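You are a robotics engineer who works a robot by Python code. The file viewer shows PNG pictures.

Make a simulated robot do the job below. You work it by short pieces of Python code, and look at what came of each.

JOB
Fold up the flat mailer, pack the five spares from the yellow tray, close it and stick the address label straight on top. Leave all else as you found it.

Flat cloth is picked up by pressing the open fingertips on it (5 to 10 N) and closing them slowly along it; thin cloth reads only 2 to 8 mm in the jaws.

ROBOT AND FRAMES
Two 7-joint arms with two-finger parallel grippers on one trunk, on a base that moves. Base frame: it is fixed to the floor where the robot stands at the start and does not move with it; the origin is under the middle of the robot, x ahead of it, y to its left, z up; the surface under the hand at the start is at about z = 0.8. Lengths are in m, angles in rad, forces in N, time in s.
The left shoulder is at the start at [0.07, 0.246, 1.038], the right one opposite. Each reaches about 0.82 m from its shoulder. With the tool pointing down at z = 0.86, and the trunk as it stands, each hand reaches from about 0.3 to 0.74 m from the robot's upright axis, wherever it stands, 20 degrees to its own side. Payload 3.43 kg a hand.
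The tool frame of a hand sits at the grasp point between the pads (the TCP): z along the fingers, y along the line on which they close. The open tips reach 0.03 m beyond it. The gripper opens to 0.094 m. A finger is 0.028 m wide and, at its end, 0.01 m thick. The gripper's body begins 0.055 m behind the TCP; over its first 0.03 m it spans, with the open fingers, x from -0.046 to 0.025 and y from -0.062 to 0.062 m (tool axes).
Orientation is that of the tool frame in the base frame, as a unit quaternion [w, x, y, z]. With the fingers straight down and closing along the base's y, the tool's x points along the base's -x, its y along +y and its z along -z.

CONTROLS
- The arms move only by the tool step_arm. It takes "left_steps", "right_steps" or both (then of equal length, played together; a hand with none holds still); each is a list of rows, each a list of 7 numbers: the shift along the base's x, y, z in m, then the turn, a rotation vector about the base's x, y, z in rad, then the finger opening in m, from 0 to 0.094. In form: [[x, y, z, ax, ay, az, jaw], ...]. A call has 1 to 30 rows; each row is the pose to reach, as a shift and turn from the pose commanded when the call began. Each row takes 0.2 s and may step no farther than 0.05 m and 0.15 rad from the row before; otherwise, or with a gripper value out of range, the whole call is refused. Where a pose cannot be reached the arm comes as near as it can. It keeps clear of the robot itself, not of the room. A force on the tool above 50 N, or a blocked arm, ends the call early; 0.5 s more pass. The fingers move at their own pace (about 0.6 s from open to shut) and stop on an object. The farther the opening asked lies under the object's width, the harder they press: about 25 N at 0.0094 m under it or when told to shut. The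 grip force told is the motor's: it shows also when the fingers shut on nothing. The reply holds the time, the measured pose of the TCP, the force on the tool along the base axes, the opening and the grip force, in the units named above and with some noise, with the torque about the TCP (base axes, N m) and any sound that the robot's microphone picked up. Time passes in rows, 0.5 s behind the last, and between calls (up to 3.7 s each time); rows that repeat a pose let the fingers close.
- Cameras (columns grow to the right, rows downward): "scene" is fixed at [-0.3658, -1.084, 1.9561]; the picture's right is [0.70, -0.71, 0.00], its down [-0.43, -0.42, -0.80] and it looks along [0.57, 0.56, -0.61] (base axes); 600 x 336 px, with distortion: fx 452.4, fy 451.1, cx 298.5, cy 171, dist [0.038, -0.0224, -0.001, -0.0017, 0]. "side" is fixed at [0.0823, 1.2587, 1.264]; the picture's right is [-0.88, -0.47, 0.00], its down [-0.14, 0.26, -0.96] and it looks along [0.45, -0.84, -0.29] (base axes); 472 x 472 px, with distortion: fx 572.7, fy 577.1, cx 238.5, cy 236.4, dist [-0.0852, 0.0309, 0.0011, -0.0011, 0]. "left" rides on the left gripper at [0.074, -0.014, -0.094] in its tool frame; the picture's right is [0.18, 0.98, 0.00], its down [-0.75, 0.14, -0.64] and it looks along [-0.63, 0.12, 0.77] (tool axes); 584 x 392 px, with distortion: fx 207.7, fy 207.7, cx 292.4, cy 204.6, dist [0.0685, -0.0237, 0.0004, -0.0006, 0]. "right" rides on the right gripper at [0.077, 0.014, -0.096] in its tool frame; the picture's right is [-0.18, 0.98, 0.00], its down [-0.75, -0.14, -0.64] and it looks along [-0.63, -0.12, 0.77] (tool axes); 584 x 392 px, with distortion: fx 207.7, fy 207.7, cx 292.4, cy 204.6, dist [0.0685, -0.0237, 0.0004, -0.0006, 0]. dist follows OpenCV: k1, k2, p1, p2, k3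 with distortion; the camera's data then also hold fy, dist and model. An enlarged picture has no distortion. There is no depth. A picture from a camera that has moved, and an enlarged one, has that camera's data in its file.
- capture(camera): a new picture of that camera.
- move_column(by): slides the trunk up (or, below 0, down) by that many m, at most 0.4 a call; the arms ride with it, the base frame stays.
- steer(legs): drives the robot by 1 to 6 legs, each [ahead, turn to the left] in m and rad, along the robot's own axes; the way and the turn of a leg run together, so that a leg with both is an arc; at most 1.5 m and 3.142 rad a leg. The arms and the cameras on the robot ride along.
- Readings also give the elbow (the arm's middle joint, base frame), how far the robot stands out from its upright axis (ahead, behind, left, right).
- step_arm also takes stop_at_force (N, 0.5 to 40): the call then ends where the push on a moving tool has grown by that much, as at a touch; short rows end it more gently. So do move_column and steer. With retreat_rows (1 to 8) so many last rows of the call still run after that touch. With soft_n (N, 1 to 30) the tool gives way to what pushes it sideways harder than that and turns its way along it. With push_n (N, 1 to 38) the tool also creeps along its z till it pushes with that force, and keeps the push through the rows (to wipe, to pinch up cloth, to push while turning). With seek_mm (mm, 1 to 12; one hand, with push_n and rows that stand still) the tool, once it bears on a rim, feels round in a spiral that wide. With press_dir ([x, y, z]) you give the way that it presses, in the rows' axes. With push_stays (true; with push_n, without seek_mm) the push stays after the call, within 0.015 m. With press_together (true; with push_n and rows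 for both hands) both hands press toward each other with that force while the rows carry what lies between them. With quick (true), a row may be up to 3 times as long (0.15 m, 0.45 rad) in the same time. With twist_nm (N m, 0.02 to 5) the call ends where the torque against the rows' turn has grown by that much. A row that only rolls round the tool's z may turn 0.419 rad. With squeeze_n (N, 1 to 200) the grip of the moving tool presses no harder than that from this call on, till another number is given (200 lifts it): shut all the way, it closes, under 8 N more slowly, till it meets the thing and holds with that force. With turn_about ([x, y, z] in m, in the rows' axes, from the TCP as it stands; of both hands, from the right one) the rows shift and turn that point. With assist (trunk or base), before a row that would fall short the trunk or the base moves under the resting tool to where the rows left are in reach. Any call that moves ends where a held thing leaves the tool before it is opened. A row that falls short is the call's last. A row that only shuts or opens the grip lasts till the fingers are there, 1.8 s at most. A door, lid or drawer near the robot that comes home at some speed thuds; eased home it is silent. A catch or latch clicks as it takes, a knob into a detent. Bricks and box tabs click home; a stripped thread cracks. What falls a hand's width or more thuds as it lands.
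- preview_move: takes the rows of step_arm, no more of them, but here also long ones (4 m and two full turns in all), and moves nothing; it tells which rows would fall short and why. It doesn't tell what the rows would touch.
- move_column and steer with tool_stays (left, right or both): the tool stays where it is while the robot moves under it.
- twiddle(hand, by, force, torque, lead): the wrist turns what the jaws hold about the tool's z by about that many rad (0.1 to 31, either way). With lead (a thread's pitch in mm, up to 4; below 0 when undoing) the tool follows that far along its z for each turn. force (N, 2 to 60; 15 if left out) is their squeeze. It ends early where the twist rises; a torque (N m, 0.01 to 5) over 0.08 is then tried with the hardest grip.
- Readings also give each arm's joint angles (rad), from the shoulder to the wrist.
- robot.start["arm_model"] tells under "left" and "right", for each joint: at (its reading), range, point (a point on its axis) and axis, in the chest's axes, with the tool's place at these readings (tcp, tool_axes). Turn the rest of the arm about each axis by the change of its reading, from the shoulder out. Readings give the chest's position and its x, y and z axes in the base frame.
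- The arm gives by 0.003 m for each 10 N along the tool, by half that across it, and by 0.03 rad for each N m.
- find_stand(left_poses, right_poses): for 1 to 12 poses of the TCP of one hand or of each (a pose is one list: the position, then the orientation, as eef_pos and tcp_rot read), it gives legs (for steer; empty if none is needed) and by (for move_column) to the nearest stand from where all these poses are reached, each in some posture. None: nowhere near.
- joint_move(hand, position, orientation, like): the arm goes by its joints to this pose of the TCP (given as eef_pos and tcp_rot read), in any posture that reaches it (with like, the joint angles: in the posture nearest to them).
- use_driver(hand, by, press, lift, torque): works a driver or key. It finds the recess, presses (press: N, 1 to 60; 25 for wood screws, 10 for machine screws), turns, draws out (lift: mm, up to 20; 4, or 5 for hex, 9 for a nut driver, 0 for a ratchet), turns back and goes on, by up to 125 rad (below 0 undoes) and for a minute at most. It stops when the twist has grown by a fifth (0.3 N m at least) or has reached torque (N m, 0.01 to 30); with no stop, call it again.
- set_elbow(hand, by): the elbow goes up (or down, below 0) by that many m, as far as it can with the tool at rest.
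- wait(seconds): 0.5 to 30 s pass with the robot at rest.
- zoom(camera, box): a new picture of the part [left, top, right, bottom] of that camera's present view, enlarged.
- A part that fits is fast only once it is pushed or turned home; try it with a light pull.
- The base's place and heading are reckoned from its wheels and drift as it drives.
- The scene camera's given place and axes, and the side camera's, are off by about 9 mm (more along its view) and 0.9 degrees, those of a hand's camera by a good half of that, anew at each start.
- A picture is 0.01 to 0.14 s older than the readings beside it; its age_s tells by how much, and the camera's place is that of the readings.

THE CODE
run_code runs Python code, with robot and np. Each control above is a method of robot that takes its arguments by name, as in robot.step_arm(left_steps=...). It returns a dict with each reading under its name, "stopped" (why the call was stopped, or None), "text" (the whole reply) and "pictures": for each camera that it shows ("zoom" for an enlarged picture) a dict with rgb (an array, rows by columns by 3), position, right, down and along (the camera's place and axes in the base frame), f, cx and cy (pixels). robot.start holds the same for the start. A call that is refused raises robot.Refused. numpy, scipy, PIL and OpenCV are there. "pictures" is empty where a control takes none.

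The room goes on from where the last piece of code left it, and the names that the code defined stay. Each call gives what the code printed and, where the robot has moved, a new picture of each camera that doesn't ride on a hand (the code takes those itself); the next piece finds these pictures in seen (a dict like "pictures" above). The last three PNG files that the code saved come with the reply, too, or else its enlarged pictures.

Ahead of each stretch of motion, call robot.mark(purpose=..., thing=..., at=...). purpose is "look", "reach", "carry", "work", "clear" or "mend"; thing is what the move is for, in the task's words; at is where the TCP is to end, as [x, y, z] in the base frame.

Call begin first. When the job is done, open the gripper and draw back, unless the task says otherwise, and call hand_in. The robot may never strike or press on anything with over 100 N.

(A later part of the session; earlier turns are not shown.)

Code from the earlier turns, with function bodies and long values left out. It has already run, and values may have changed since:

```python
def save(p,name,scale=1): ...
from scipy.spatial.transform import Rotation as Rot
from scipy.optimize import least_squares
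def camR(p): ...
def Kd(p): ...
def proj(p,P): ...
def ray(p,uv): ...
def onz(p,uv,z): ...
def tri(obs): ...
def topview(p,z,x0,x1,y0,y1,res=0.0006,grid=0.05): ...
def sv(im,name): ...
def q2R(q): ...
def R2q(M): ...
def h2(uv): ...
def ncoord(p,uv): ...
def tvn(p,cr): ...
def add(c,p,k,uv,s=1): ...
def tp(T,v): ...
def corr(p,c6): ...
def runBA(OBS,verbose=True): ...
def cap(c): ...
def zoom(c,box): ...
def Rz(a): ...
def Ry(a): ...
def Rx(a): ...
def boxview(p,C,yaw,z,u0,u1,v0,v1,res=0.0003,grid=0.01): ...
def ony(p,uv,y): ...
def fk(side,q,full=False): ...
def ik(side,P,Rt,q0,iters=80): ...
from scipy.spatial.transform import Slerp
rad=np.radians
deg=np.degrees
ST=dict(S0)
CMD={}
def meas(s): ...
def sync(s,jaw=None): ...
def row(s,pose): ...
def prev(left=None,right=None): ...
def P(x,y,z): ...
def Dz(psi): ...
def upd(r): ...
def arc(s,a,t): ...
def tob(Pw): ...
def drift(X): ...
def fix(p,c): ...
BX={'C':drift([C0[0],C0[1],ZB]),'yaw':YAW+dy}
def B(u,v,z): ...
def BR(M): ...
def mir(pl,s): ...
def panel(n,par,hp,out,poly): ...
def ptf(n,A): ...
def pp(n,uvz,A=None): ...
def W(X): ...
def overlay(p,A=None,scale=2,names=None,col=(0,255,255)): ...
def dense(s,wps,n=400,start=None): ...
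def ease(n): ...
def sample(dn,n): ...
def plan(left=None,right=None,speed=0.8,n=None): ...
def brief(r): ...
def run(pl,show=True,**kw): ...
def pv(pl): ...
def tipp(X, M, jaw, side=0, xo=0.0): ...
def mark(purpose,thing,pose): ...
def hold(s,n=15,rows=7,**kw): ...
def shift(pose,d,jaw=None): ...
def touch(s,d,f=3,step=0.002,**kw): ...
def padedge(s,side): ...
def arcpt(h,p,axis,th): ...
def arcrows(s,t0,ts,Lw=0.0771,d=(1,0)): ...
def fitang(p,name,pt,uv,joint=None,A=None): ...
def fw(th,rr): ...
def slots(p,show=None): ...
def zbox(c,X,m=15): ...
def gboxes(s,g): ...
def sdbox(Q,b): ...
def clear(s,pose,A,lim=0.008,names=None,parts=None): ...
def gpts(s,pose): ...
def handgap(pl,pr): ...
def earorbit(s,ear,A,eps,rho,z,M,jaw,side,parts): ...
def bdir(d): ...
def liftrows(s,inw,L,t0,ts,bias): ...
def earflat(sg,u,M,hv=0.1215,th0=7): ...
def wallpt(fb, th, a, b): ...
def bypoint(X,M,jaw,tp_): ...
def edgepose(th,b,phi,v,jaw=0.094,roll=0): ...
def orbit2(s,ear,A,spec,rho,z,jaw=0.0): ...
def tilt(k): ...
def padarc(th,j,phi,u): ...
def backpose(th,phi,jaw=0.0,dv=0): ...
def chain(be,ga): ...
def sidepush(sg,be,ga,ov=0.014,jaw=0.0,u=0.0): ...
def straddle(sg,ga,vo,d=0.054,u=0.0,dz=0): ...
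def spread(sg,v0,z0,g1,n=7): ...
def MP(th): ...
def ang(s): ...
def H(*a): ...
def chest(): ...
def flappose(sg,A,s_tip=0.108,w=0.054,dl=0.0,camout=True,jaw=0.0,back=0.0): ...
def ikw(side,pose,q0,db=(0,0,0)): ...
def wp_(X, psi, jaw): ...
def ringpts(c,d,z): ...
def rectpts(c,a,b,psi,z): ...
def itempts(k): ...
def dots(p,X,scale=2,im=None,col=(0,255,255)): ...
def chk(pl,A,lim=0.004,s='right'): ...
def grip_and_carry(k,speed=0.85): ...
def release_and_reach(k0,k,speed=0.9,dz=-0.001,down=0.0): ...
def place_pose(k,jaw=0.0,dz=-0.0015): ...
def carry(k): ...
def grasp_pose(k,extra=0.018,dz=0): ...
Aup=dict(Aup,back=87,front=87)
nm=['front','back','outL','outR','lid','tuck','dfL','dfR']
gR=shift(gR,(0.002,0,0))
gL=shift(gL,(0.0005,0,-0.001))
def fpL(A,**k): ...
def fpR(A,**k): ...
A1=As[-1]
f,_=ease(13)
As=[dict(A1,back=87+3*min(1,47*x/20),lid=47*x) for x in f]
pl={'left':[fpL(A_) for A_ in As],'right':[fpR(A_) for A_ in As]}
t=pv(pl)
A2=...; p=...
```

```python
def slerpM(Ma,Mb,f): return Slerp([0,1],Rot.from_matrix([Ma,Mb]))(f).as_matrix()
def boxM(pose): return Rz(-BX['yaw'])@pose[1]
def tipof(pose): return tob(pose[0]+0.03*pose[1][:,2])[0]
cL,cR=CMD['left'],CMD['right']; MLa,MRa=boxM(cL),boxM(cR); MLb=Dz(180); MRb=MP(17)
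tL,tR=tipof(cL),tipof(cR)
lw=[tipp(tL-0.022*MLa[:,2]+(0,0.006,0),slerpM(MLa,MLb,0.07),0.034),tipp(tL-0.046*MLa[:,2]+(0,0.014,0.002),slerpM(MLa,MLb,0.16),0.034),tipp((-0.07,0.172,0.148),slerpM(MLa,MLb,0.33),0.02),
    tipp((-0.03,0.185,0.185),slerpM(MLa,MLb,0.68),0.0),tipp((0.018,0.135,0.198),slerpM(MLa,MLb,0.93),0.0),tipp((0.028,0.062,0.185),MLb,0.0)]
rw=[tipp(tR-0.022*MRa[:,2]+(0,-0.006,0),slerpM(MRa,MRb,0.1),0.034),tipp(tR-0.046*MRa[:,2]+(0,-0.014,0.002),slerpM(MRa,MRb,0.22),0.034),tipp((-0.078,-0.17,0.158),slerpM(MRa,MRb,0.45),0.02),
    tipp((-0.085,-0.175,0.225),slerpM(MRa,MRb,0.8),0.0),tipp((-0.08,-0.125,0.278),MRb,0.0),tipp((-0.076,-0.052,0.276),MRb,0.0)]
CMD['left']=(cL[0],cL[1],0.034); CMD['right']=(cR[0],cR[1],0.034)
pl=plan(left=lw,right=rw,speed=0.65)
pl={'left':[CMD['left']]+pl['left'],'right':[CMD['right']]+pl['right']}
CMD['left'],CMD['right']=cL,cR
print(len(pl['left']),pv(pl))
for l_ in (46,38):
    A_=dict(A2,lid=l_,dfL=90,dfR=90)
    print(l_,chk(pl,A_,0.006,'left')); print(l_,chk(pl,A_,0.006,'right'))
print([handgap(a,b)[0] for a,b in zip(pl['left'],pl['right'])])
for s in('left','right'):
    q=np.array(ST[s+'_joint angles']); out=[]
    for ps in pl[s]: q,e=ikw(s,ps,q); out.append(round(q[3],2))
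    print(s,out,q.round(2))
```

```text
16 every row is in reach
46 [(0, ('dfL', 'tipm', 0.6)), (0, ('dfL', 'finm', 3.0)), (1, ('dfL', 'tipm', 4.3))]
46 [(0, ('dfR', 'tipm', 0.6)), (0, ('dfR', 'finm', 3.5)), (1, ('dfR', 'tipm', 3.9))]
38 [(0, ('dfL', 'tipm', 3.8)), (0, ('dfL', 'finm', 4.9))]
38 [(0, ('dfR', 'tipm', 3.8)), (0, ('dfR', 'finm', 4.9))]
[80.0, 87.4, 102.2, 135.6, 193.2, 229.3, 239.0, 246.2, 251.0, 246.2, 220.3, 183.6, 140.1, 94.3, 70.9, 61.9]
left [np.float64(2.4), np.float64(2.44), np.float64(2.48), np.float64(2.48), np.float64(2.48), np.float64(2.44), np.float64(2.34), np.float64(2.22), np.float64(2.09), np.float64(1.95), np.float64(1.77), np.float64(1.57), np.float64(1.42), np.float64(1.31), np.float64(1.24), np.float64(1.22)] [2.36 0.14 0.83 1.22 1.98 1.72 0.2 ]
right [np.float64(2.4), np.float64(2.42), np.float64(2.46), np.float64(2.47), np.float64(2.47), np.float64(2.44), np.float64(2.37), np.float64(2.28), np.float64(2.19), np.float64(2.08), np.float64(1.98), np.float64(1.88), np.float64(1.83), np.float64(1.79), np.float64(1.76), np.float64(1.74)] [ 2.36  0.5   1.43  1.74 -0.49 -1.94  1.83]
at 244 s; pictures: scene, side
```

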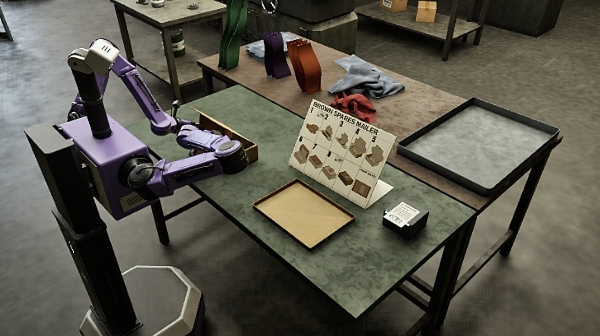

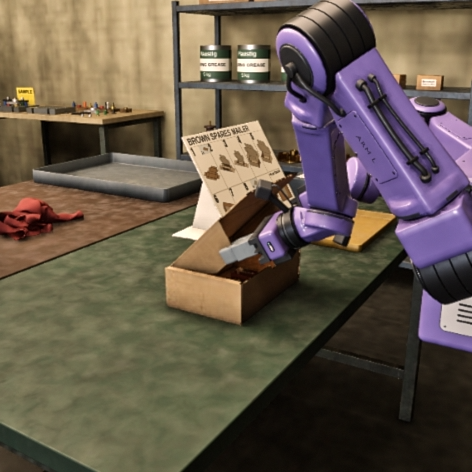

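```python
mark('clear','dust flaps of the mailer',pl['right'][3])
r=run({s:pl[s][:1] for s in pl})
A3=dict(A2,dfL=90,dfR=90,lid=45)
p=zbox('side',[(-0.12,0.19,0),(0.12,0.19,0.3),(-0.12,-0.19,0.0),(0.12,-0.19,0.3)],4); sv(overlay(p,A3,2,names=nm),'s.png')
p=zoom('left',[200,20,420,260]); save(p,'l.png',1.5); p=zoom('right',[180,40,420,260]); save(p,'r.png',1.5)
```

```text
t 245.7 stopped: None
l tip(box) [-0.0315  0.1048  0.1126] err [-0.1  0.5  1.5] F [-0.7, -0.3, -0.5] M [-0.03, 0.02, 0.0] gap 0.0337 grip 0.1
r tip(box) [-0.0323 -0.1021  0.1125] err [-0.8  2.2  1.5] F [-0.2, 0.6, -0.6] M [-0.02, 0.01, 0.0] gap 0.0337 grip 0.0
left_mean force: [0.2, -0.04, 0.21]
right_mean force: [0.27, -0.2, 0.5]
left joints allow a turn about the tool's z of: [5.76, -2.967]
right joints allow a turn about the tool's z of: [0.524, -6.109]
at 246 s; pictures: scene, side, s.png, l.png, r.png
```

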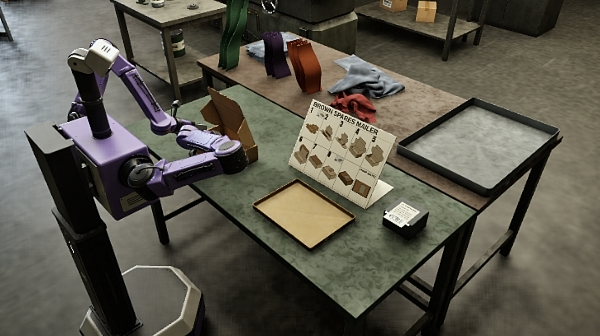

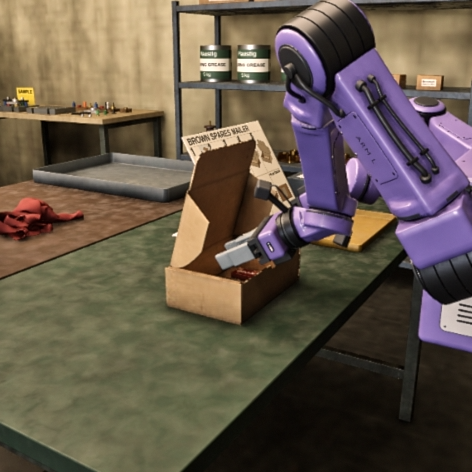

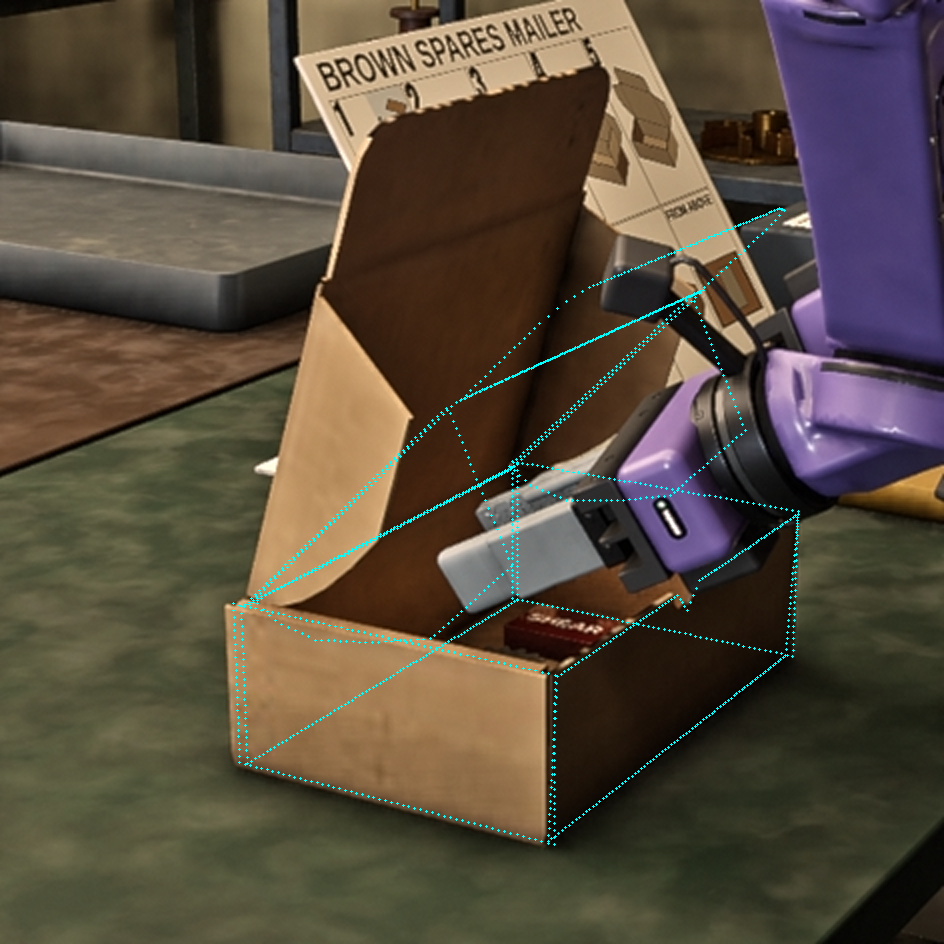

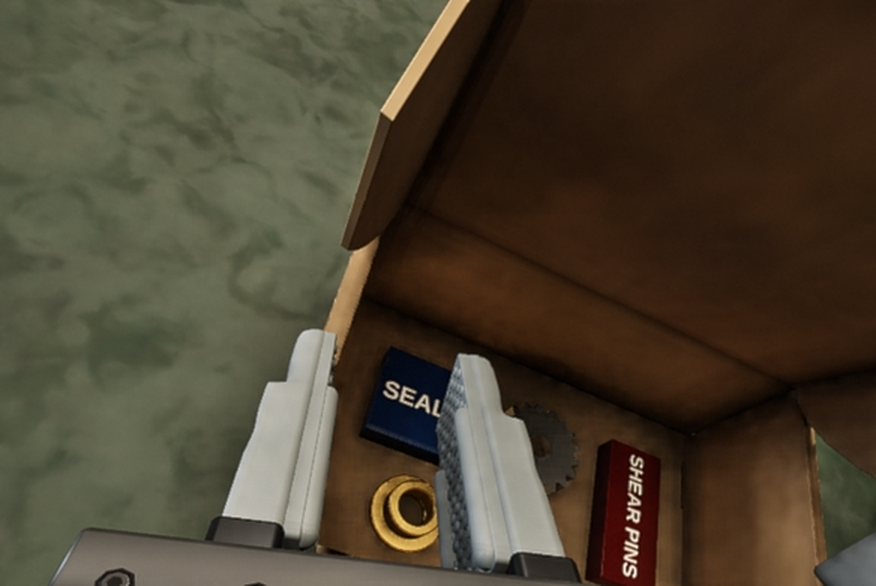

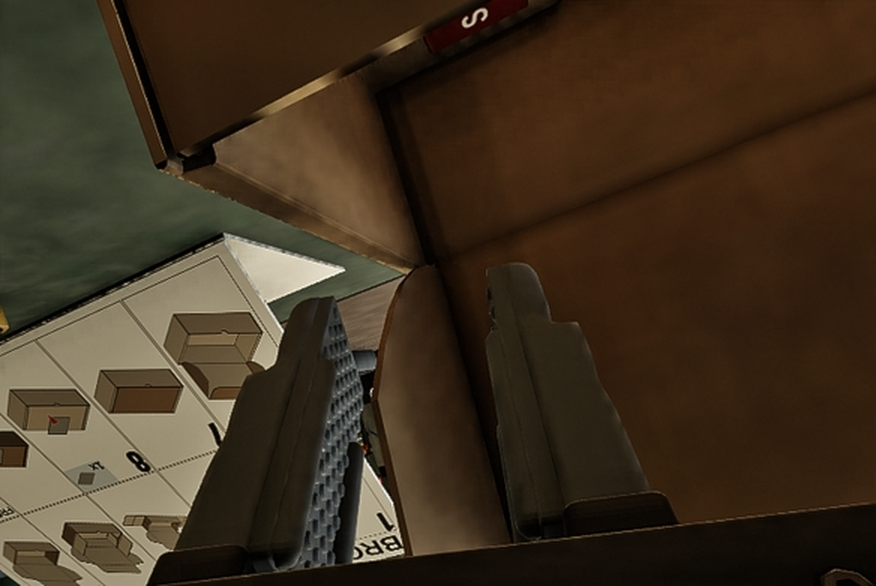

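```python
SS=zbox('side',[(-0.10,0.19,0),(0.12,0.19,0.31),(-0.10,-0.19,0.0),(0.12,-0.19,0.31)],4)
SC=zbox('scene',[(-0.10,0.19,0),(0.12,0.19,0.31),(-0.10,-0.19,0.0),(0.12,-0.19,0.31)],4)
SL=cap('left'); SR=cap('right')
A4=dict(A2,back=88,lid=16,dfL=62,dfR=62)
sv(overlay(SS,A4,2,names=nm),'s.png'); sv(overlay(SC,A4,2,names=nm),'c.png'); sv(overlay(SL,A4,2,names=nm),'l.png')
```

```text
at 246 s; pictures: s.png, c.png, l.png
```

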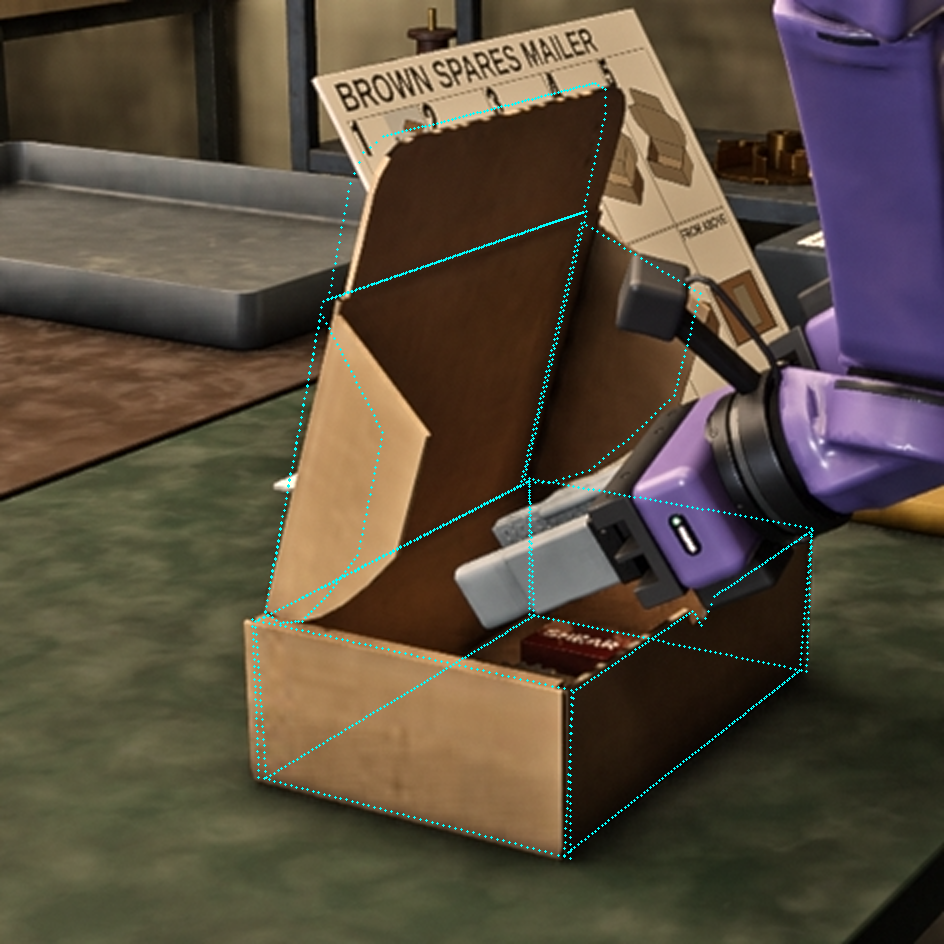

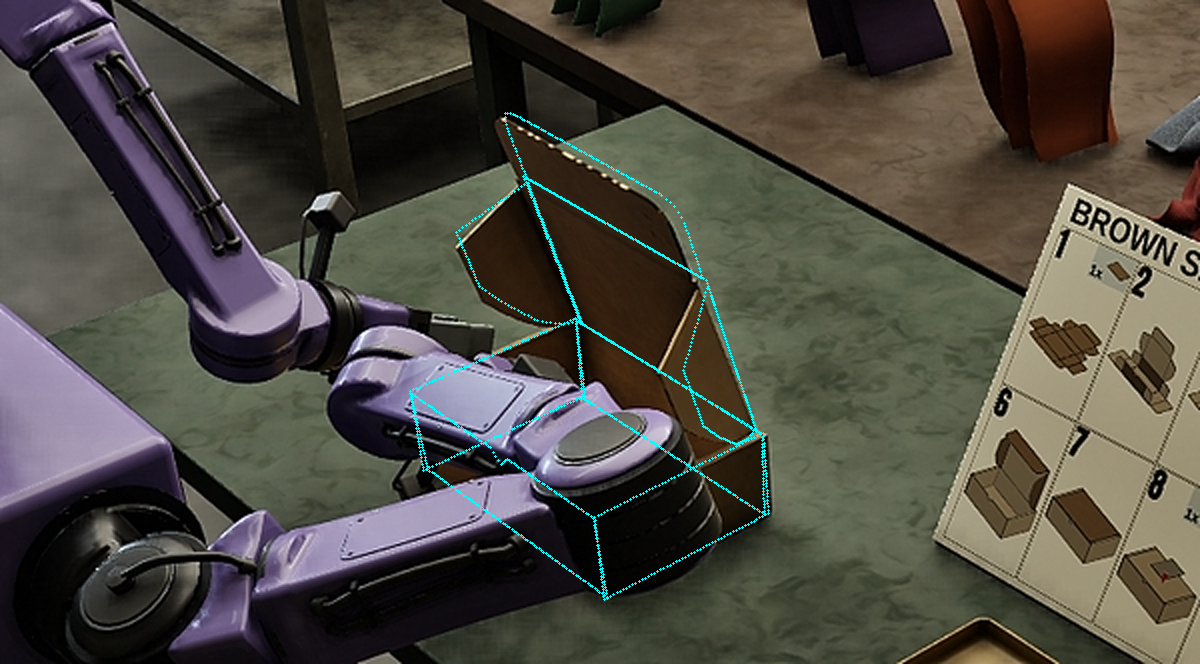

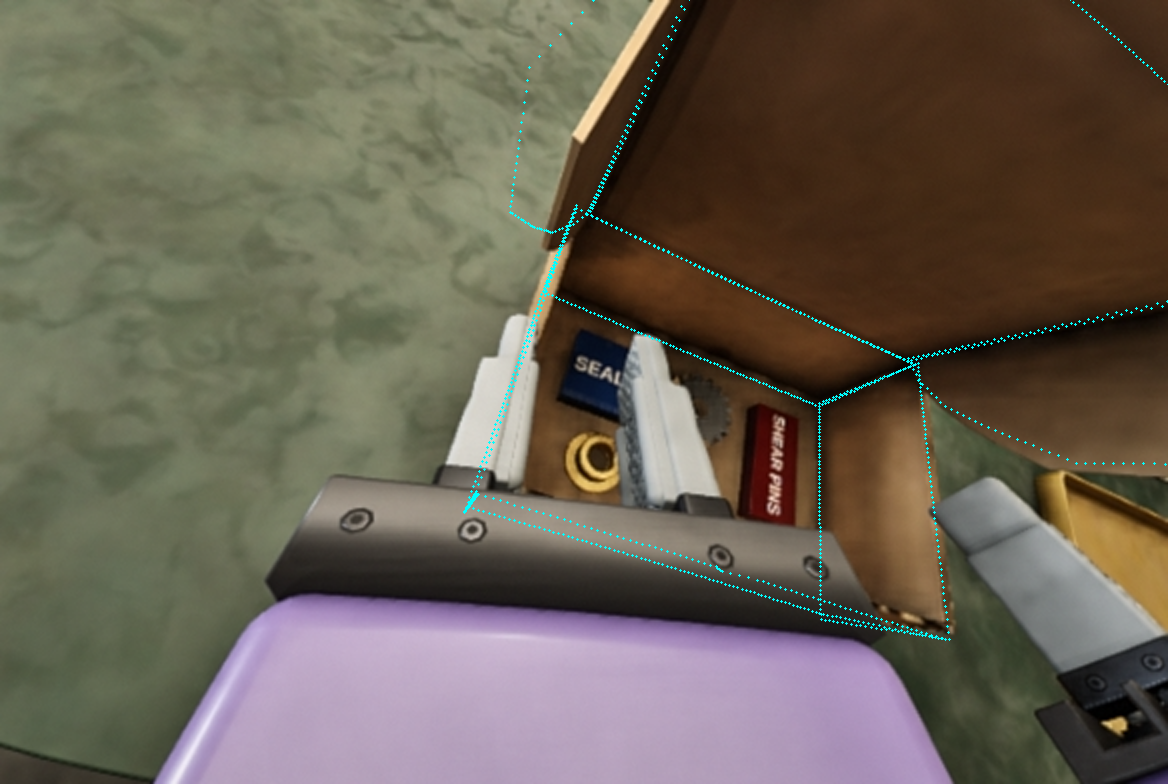

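```python
def fitbox(obs,A,keys,prior=None,pose=True):
    C0_,y0_=BX['C'].copy(),BX['yaw']
    def res(x):
        BX['C']=C0_+Rz(y0_)@np.array([x[0],x[1],0]); BX['yaw']=y0_+x[2]
        A_=dict(A,**{k:x[3+i] for i,k in enumerate(keys)}); out=[]
        for p_,n_,pt,uv in obs:
            X=W(pp(n_,pt,A_))[0]; d=ray(p_,H(*uv))[0]; e=np.cross(X-p_['position'],d)
            out+=list(e/0.0015)
        out+=[x[0]/(0.01 if pose else 1e-5),x[1]/(0.01 if pose else 1e-5),x[2]/(0.05 if pose else 1e-5)]+[(x[3+i]-A[k])/(prior or {}).get(k,30) for i,k in enumerate(keys)]
        return np.array(out)
    s_=least_squares(res,np.r_[0,0,0,[A[k] for k in keys]],x_scale=np.r_[0.001,0.001,0.01,np.ones(len(keys))])
    rr=res(s_.x); print('resid mm',[round(float(np.linalg.norm(rr[3*i:3*i+3])*1.5),1) for i in range(len(obs))])
    new=dict(C=BX['C'].copy(),yaw=BX['yaw']); BX['C'],BX['yaw']=C0_,y0_
    print('shift',s_.x[:2].round(4),'dyaw %.2f'%deg(s_.x[2]),{k:round(float(s_.x[3+i]),1) for i,k in enumerate(keys)})
    return new,dict(A,**{k:float(s_.x[3+i]) for i,k in enumerate(keys)})
obs=[(SS,'outL',(0.083,0.203,-0.003),(246,621)),(SS,'outL',(-0.083,0.203,-0.003),(563,688)),(SS,'outL',(-0.083,0.125,-0.003),(563,855)),
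 (SS,'dfL',(0.285,0.184,-0.003),(428,434)),(SS,'dfL',(0.308,0.116,-0.003),(336,313)),
 (SC,'dfL',(0.285,0.184,-0.0015),(457,248)),(SC,'dfR',(0.285,-0.184,-0.0015),(662,371)),(SC,'outR',(0.083,-0.203,-0.003),(770,437)),(SC,'outR',(0.083,-0.125,-0.003),(771,513)),(SC,'lid',(0.315,-0.116,-0.0015),(699,282)),
 (SL,'dfL',(0.285,0.184,-0.0015),(577,139)),(SL,'dfL',(0.227,0.184,-0.0015),(548,246))]
nb,A4=fitbox(obs,A4,['back','lid','dfL','dfR'],{'back':1.5})
BXold=dict(BX); BX.update(nb)
sv(overlay(SS,A4,2,names=nm),'s.png'); sv(overlay(SR,A4,2,names=nm),'r.png'); sv(overlay(SL,A4,2,names=nm),'l.png')
```

```text
resid mm [1.1, 1.3, 1.5, 2.5, 3.9, 0.9, 1.5, 2.6, 2.2, 2.6, 1.6, 3.4]
shift [ 0.0013 -0.0017] dyaw -0.22 {'back': 90.9, 'lid': 14.6, 'dfL': 76.7, 'dfR': 75.9}
at 246 s; pictures: s.png, r.png, l.png
```

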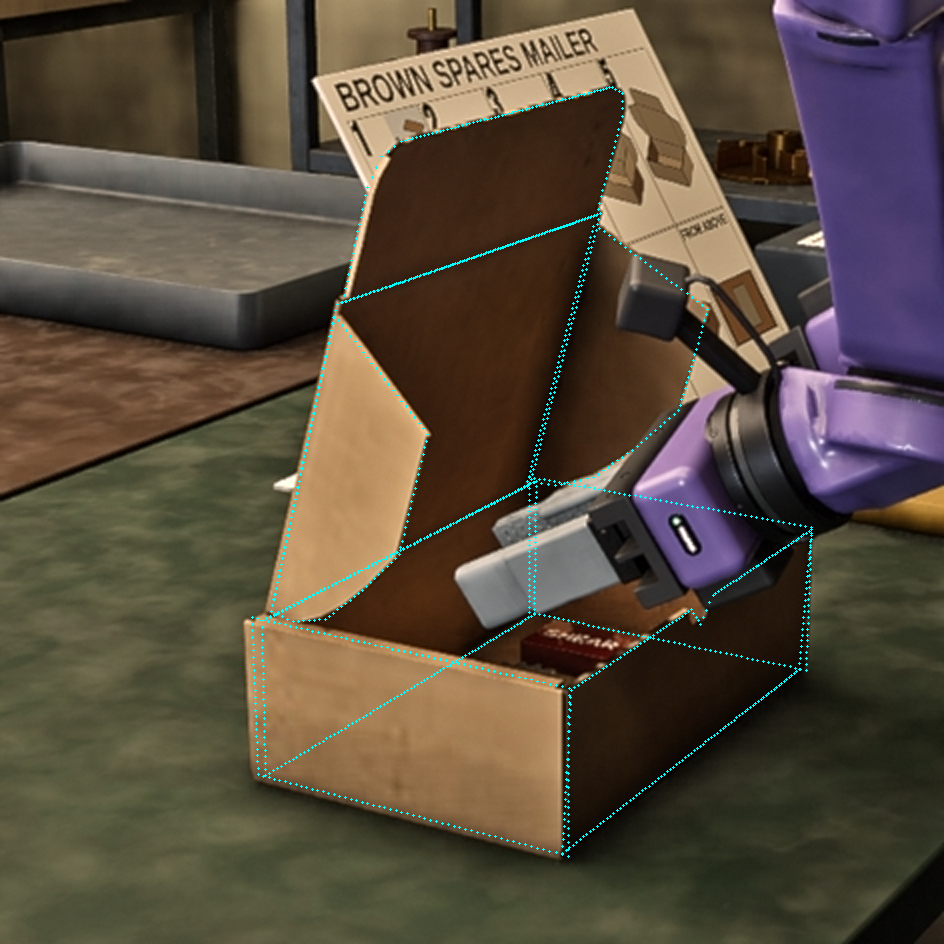

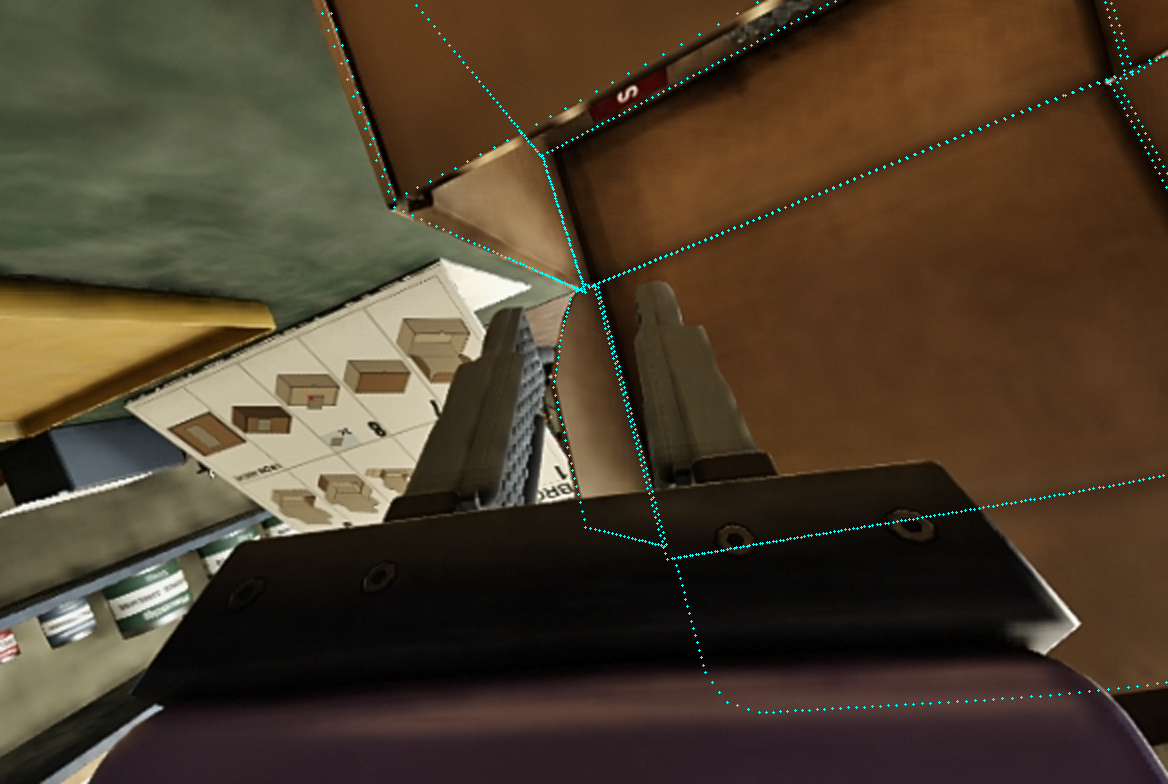

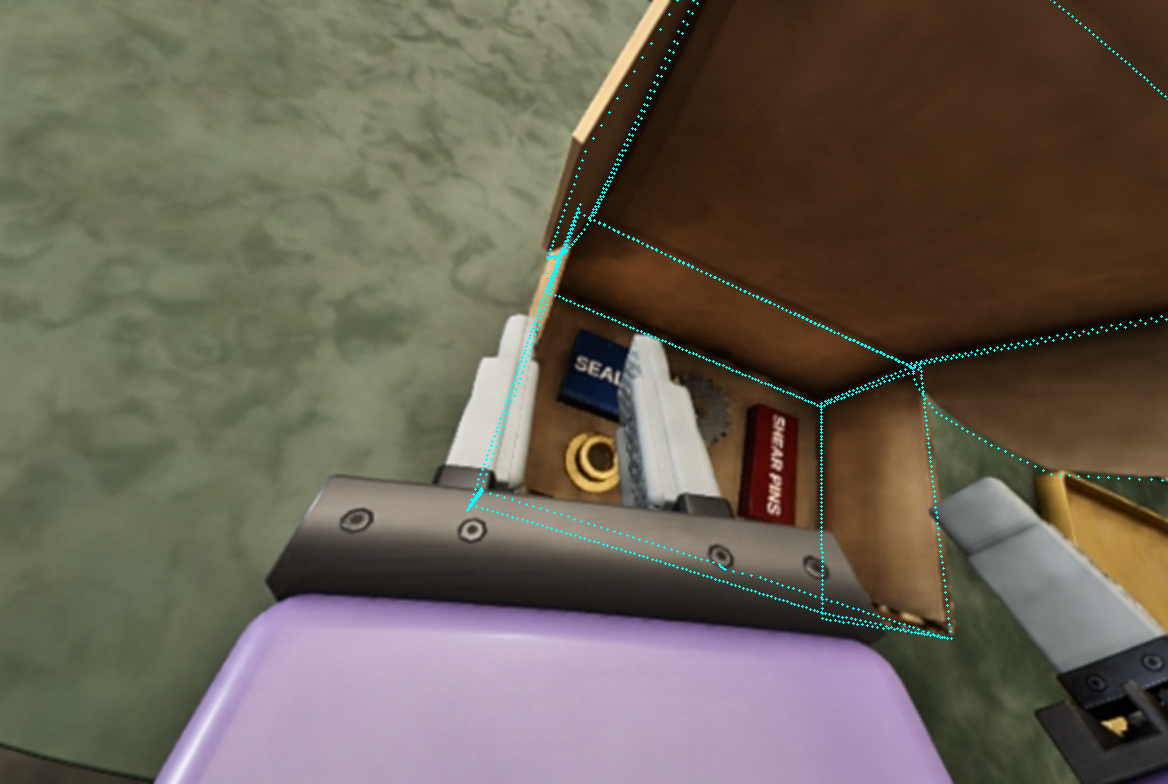

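```python
A4=dict(A4,back=90,lid=15.3,dfL=76,dfR=76)
def fpL(A,w=0.052,s_tip=0.1065,dl=22,**k): return flappose(1,A,dl=dl,camout=False,s_tip=s_tip,w=w,**k)
def fpR(A,w=0.052,s_tip=0.1065,dl=15,**k): return flappose(-1,A,dl=dl,camout=True,s_tip=s_tip,w=w,**k)
lw=[fpL(A4,w=0.100,s_tip=0.096,dl=32,jaw=0.036),fpL(A4,w=0.078,s_tip=0.110,dl=24,jaw=0.036),fpL(A4,jaw=0.036)]
rw=[fpR(A4,w=0.100,s_tip=0.096,dl=26,jaw=0.036),fpR(A4,w=0.078,s_tip=0.110,dl=17,jaw=0.036),fpR(A4,jaw=0.036)]
pl=plan(left=lw,right=rw,speed=0.6)
print(len(pl['left']),pv(pl)); print(chk(pl,A4,0.009,'left')); print(chk(pl,A4,0.009,'right'))
Ae=dict(A4,lid=43,dfL=94,dfR=94)
print(prev(left=[lw[-1],fpL(dict(A4,dfL=101)),fpL(dict(Ae,dfL=101)),fpL(Ae)],right=[rw[-1],fpR(dict(A4,dfR=101)),fpR(dict(Ae,dfR=101)),fpR(Ae)]))
for ph_ in(30,40,50,55,60,65,70): print(ph_,clear('left',fpL(Ae,jaw=0.003),dict(Ae,tuck=ph_),0.02,names=['tuck']))
```

```text
11 every row is in reach
[]
[]
every row is in reach
30 [('tuck', 'cam', 15.2)]
40 [('tuck', 'house', 15.1)]
50 [('tuck', 'carp', 15.9), ('tuck', 'carm', 19.7), ('tuck', 'house', 3.7)]
55 [('tuck', 'finp', 17.6), ('tuck', 'carp', 10.0), ('tuck', 'finm', 19.3), ('tuck', 'carm', 15.1), ('tuck', 'house', -1.6)]
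60 [('tuck', 'finp', 11.9), ('tuck', 'carp', 4.7), ('tuck', 'finm', 14.1), ('tuck', 'carm', 11.0), ('tuck', 'house', -1.2)]
65 [('tuck', 'finp', 6.0), ('tuck', 'carp', 0.2), ('tuck', 'finm', 9.4), ('tuck', 'carm', 7.7), ('tuck', 'house', 2.8)]
70 [('tuck', 'finp', 0.1), ('tuck', 'carp', -3.2), ('tuck', 'finm', 6.3), ('tuck', 'carm', 5.8), ('tuck', 'house', 7.2)]
at 246 s; pictures: scene, side
```

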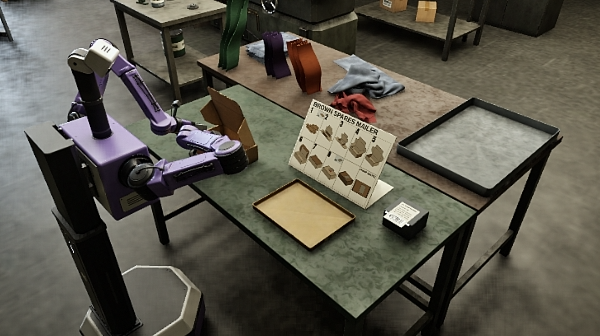

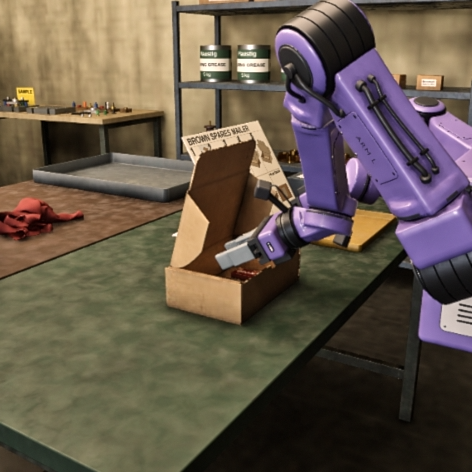

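```python
mark('mend','dust flaps of the mailer (sprang out with the lid)',rw[-1])
r=run(pl)
p=zoom('left',[200,20,420,260]); sv(overlay(p,A4,1.5,names=nm),'l.png'); p=zoom('right',[180,40,420,260]); sv(overlay(p,A4,1.5,names=nm),'r.png')
p=zbox('side',[(-0.10,0.19,0),(0.12,0.19,0.31),(-0.10,-0.19,0.0),(0.12,-0.19,0.31)],4); sv(overlay(p,A4,2,names=nm),'s.png')
```

```text
t 248.3 stopped: None
l tip(box) [0.0034 0.1279 0.1689] err [-1.  -0.5  3.8] F [0.4, -0.6, 0.8] M [0.02, -0.04, -0.01] gap 0.0359 grip 0.1
r tip(box) [ 0.0026 -0.1264  0.1648] err [-1.5  2.2 -0.1] F [0.7, 0.3, 0.8] M [-0.04, 0.01, 0.02] gap 0.0362 grip 0.1
left joints allow a turn about the tool's z of: [3.84, -2.269]
right joints allow a turn about the tool's z of: [2.618, -4.538]
at 248 s; pictures: scene, side, l.png, r.png, s.png
```

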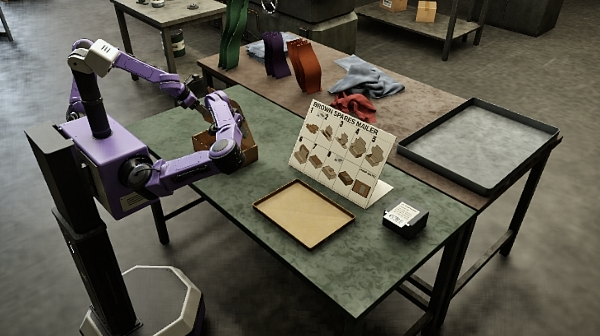

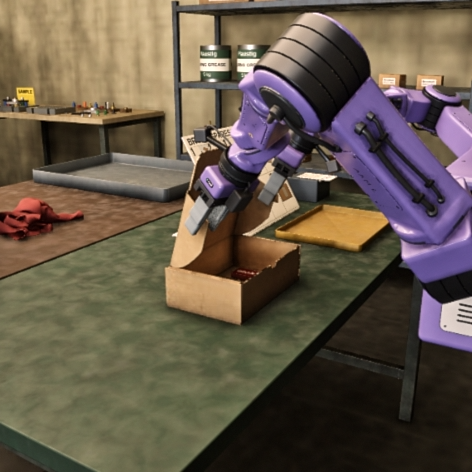

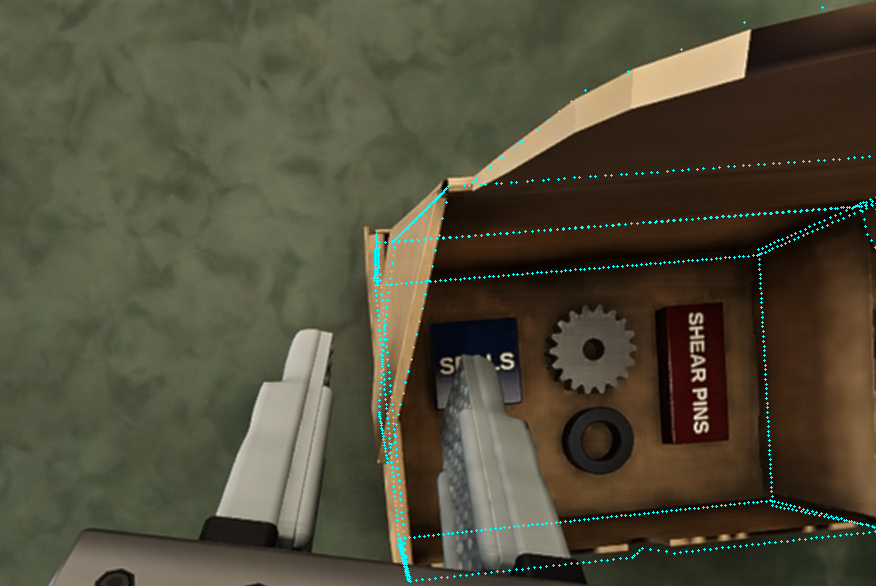

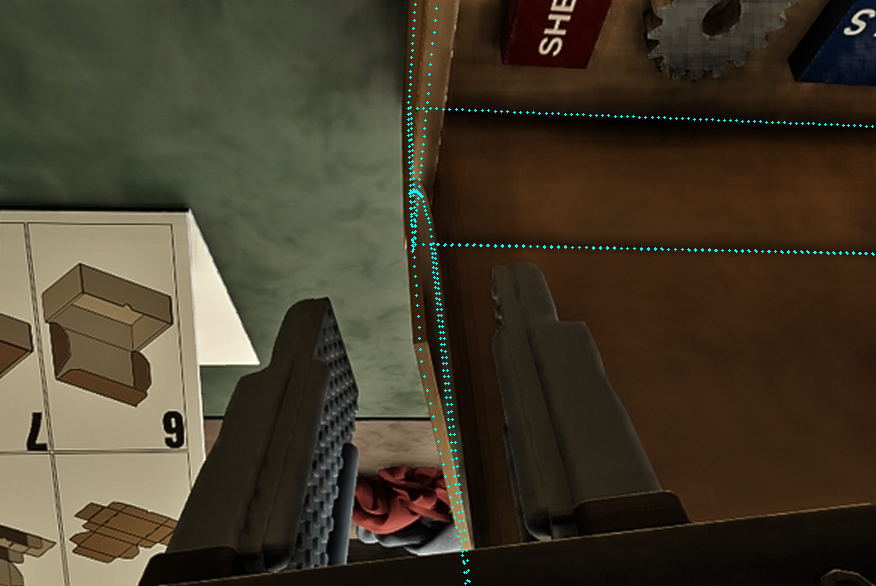

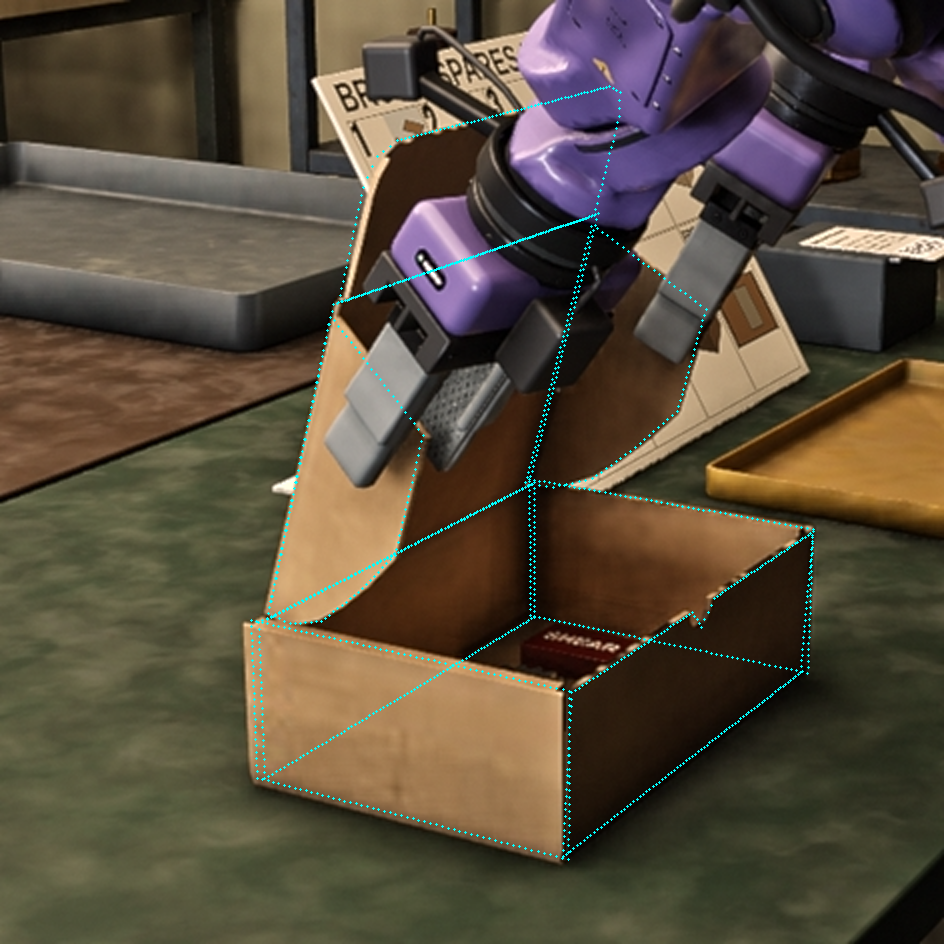

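```python
CMD['left']=(CMD['left'][0]+np.array([0,0,0.0023]),CMD['left'][1],CMD['left'][2])
gl,gr=fpL(A4,jaw=0.036),fpR(A4,jaw=0.036)
mark('work','lid of the mailer, dust flaps held in',fpR(Ae))
r=run({'left':[gl,(gl[0],gl[1],0.0)],'right':[gr,(gr[0],gr[1],0.0)]})
gaps=(ST['left_finger_gap'],ST['right_finger_gap'])
if min(gaps)>0.001:
    keyf=[(76,15.3),(80,13),(87,12),(94,12),(100,13.5),(102,18),(102,23.5),(102,29),(101,34.5),(98.5,39),(96,42),(94.5,43),(94,43)]
    As=[dict(A4,dfL=f_,dfR=f_,lid=l_) for f_,l_ in keyf[1:]]
    pl={'left':[fpL(A_) for A_ in As],'right':[fpR(A_) for A_ in As]}
    r=run(pl); Ae=As[-1]
    SS=zbox('side',[(-0.12,0.19,0),(0.12,0.19,0.3),(-0.12,-0.19,0.0),(0.12,-0.19,0.3)],4); sv(overlay(SS,Ae,2,names=nm),'s.png')
    p=zoom('left',[200,20,420,260]); sv(overlay(p,Ae,1.5,names=nm),'l.png'); p=zoom('right',[180,40,420,260]); sv(overlay(p,Ae,1.5,names=nm),'r.png')
    print(ST['left_joint angles'],ST['right_joint angles'])
```

```text
t 249.1 stopped: None
l tip(box) [0.004  0.1279 0.1666] err [-0.4 -0.6  1.5] F [0.2, -2.0, 0.3] M [0.22, 0.01, -0.02] gap 0.0020 grip 25.4
r tip(box) [ 0.001  -0.127   0.1673] err [-3.3  1.6  2.3] F [-1.4, 2.6, 2.8] M [-0.12, -0.07, 0.17] gap 0.0022 grip 24.8
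left joints allow a turn about the tool's z of: [3.84, -2.269]
right joints allow a turn about the tool's z of: [2.618, -4.538]
t 252.0 stopped: None
l tip(box) [-0.0297  0.1119  0.1179] err [-0.2 -0.3 -0.4] F [2.1, -2.2, 3.9] M [0.24, 0.02, -0.04] gap 0.0021 grip 25.4
r tip(box) [-0.0316 -0.1112  0.1182] err [-2.   1.1  0.2] F [0.2, 2.8, -2.0] M [-0.14, -0.29, 0.11] gap 0.0016 grip 24.8
left joints allow a turn about the tool's z of: [5.76, -3.142]
right joints allow a turn about the tool's z of: [0.698, -5.934]
[2.669, 0.183, 0.632, 2.436, 0.417, 1.274, 2.204] [2.189, 0.738, 1.019, 2.419, -1.943, -1.571, 2.4]
at 252 s; pictures: scene, side, s.png, l.png, r.png
```

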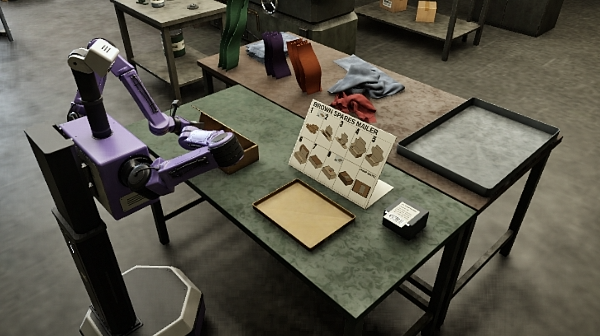

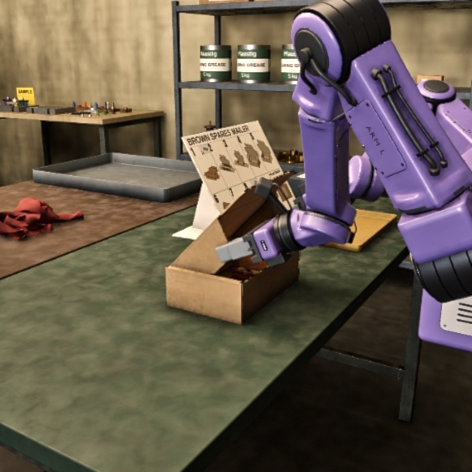

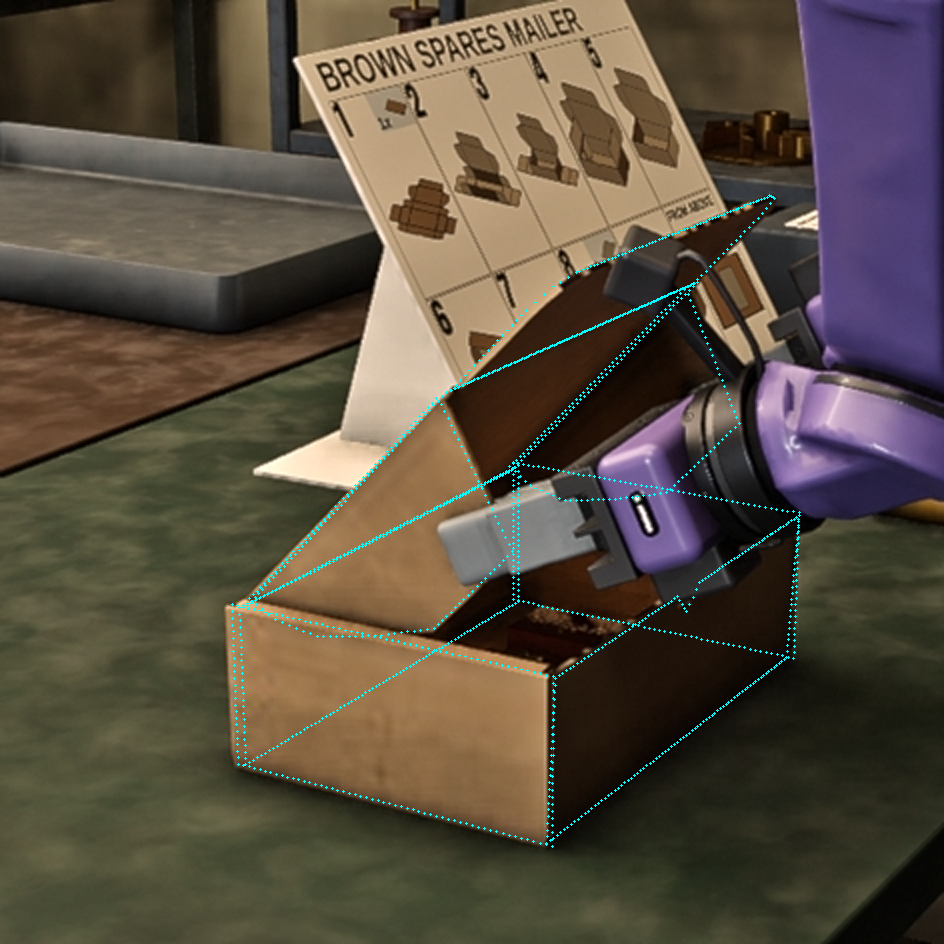

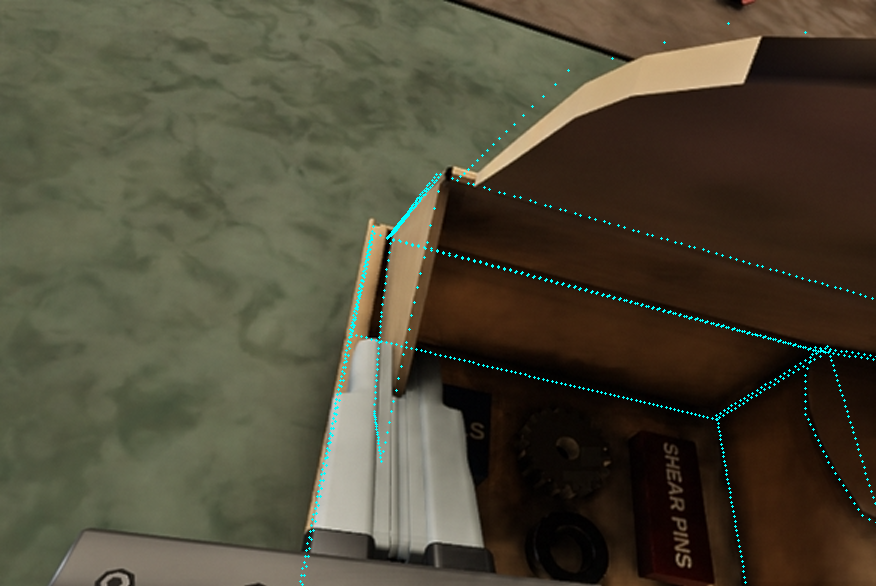

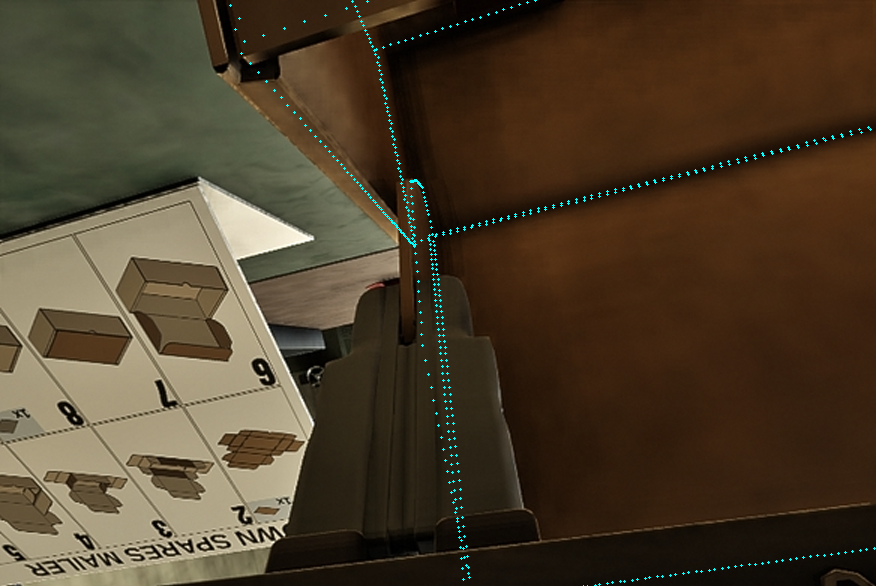

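```python
cR=CMD['right']; MRa=boxM(cR); MRb=MP(17); tR=tipof(cR)
def lidpt(al,ph,d,off=0.0):
    # point on the tuck at d from its hinge, off = out of its mid plane toward the outer face; returns (u,z)
    hu,hz=0.081-0.157*np.cos(rad(al)),0.0765+0.157*np.sin(rad(al)); e=rad(al-ph)
    return np.array([hu-d*np.cos(e)+off*np.sin(e),hz+d*np.sin(e)+off*np.cos(e)])
E0=lidpt(47,0,0.071,0.0015); print(E0)
hov=tipp((E0[0]+0.002,-0.02,E0[1]+0.020),MRb,0.0)
rw=[tipp(tR-0.022*MRa[:,2]+(0,-0.004,0),slerpM(MRa,MRb,0.1),0.026),tipp(tR-0.045*MRa[:,2]+(0,-0.012,0.002),slerpM(MRa,MRb,0.22),0.026),tipp((-0.078,-0.168,0.165),slerpM(MRa,MRb,0.45),0.014),
    tipp((-0.085,-0.165,0.232),slerpM(MRa,MRb,0.8),0.0),tipp((-0.08,-0.105,0.275),MRb,0.0),hov]
CMD['right']=(cR[0],cR[1],0.026); pl=plan(right=rw,speed=0.7); pl={'right':[CMD['right']]+pl['right']}; CMD['right']=cR
t=pv(pl); bad=[c for c in chk(pl,dict(Ae,dfR=90),0.006) if c[1][0]!='dfR' or c[0]>2]; hg=min(handgap(CMD['left'],b)[0] for b in pl['right'])
print(len(pl['right']),t,bad,hg)
if 'every row' in t and not bad and hg>20:
    mark('reach','tuck flap of the mailer',hov)
    r=run(pl)
    SS=zbox('side',[(-0.12,0.19,0),(0.12,0.19,0.3),(-0.12,-0.19,0.0),(0.12,-0.19,0.3)],4); sv(overlay(SS,dict(Ae,dfR=90),2,names=nm),'s.png')
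    SC=zbox('scene',[(-0.12,0.19,0),(0.12,0.19,0.3),(-0.12,-0.19,0.0),(0.12,-0.19,0.3)],4); sv(overlay(SC,dict(Ae,dfR=90),2,names=nm),'c.png')
    SR=cap('right'); sv(overlay(SR,dict(Ae,dfR=90),2,names=nm),'r.png')
```

```text
[-0.0734  0.2443]
13 every row is in reach [] 98.2
t 255.4 stopped: None
l tip(box) [-0.0308  0.1113  0.1175] err [-1.4 -1.  -0.9] F [1.9, -1.5, 1.7] M [0.23, -0.3, -0.01] gap 0.0020 grip 24.8
r tip(box) [-0.074  -0.0196  0.2654] err [-2.5  0.5  1.1] F [0.2, -0.4, 0.2] M [-0.02, 0.02, 0.03] gap 0.0000 grip 17.3
right joints allow a turn about the tool's z of: [1.745, -5.585]
at 255 s; pictures: scene, side, s.png, c.png, r.png
```

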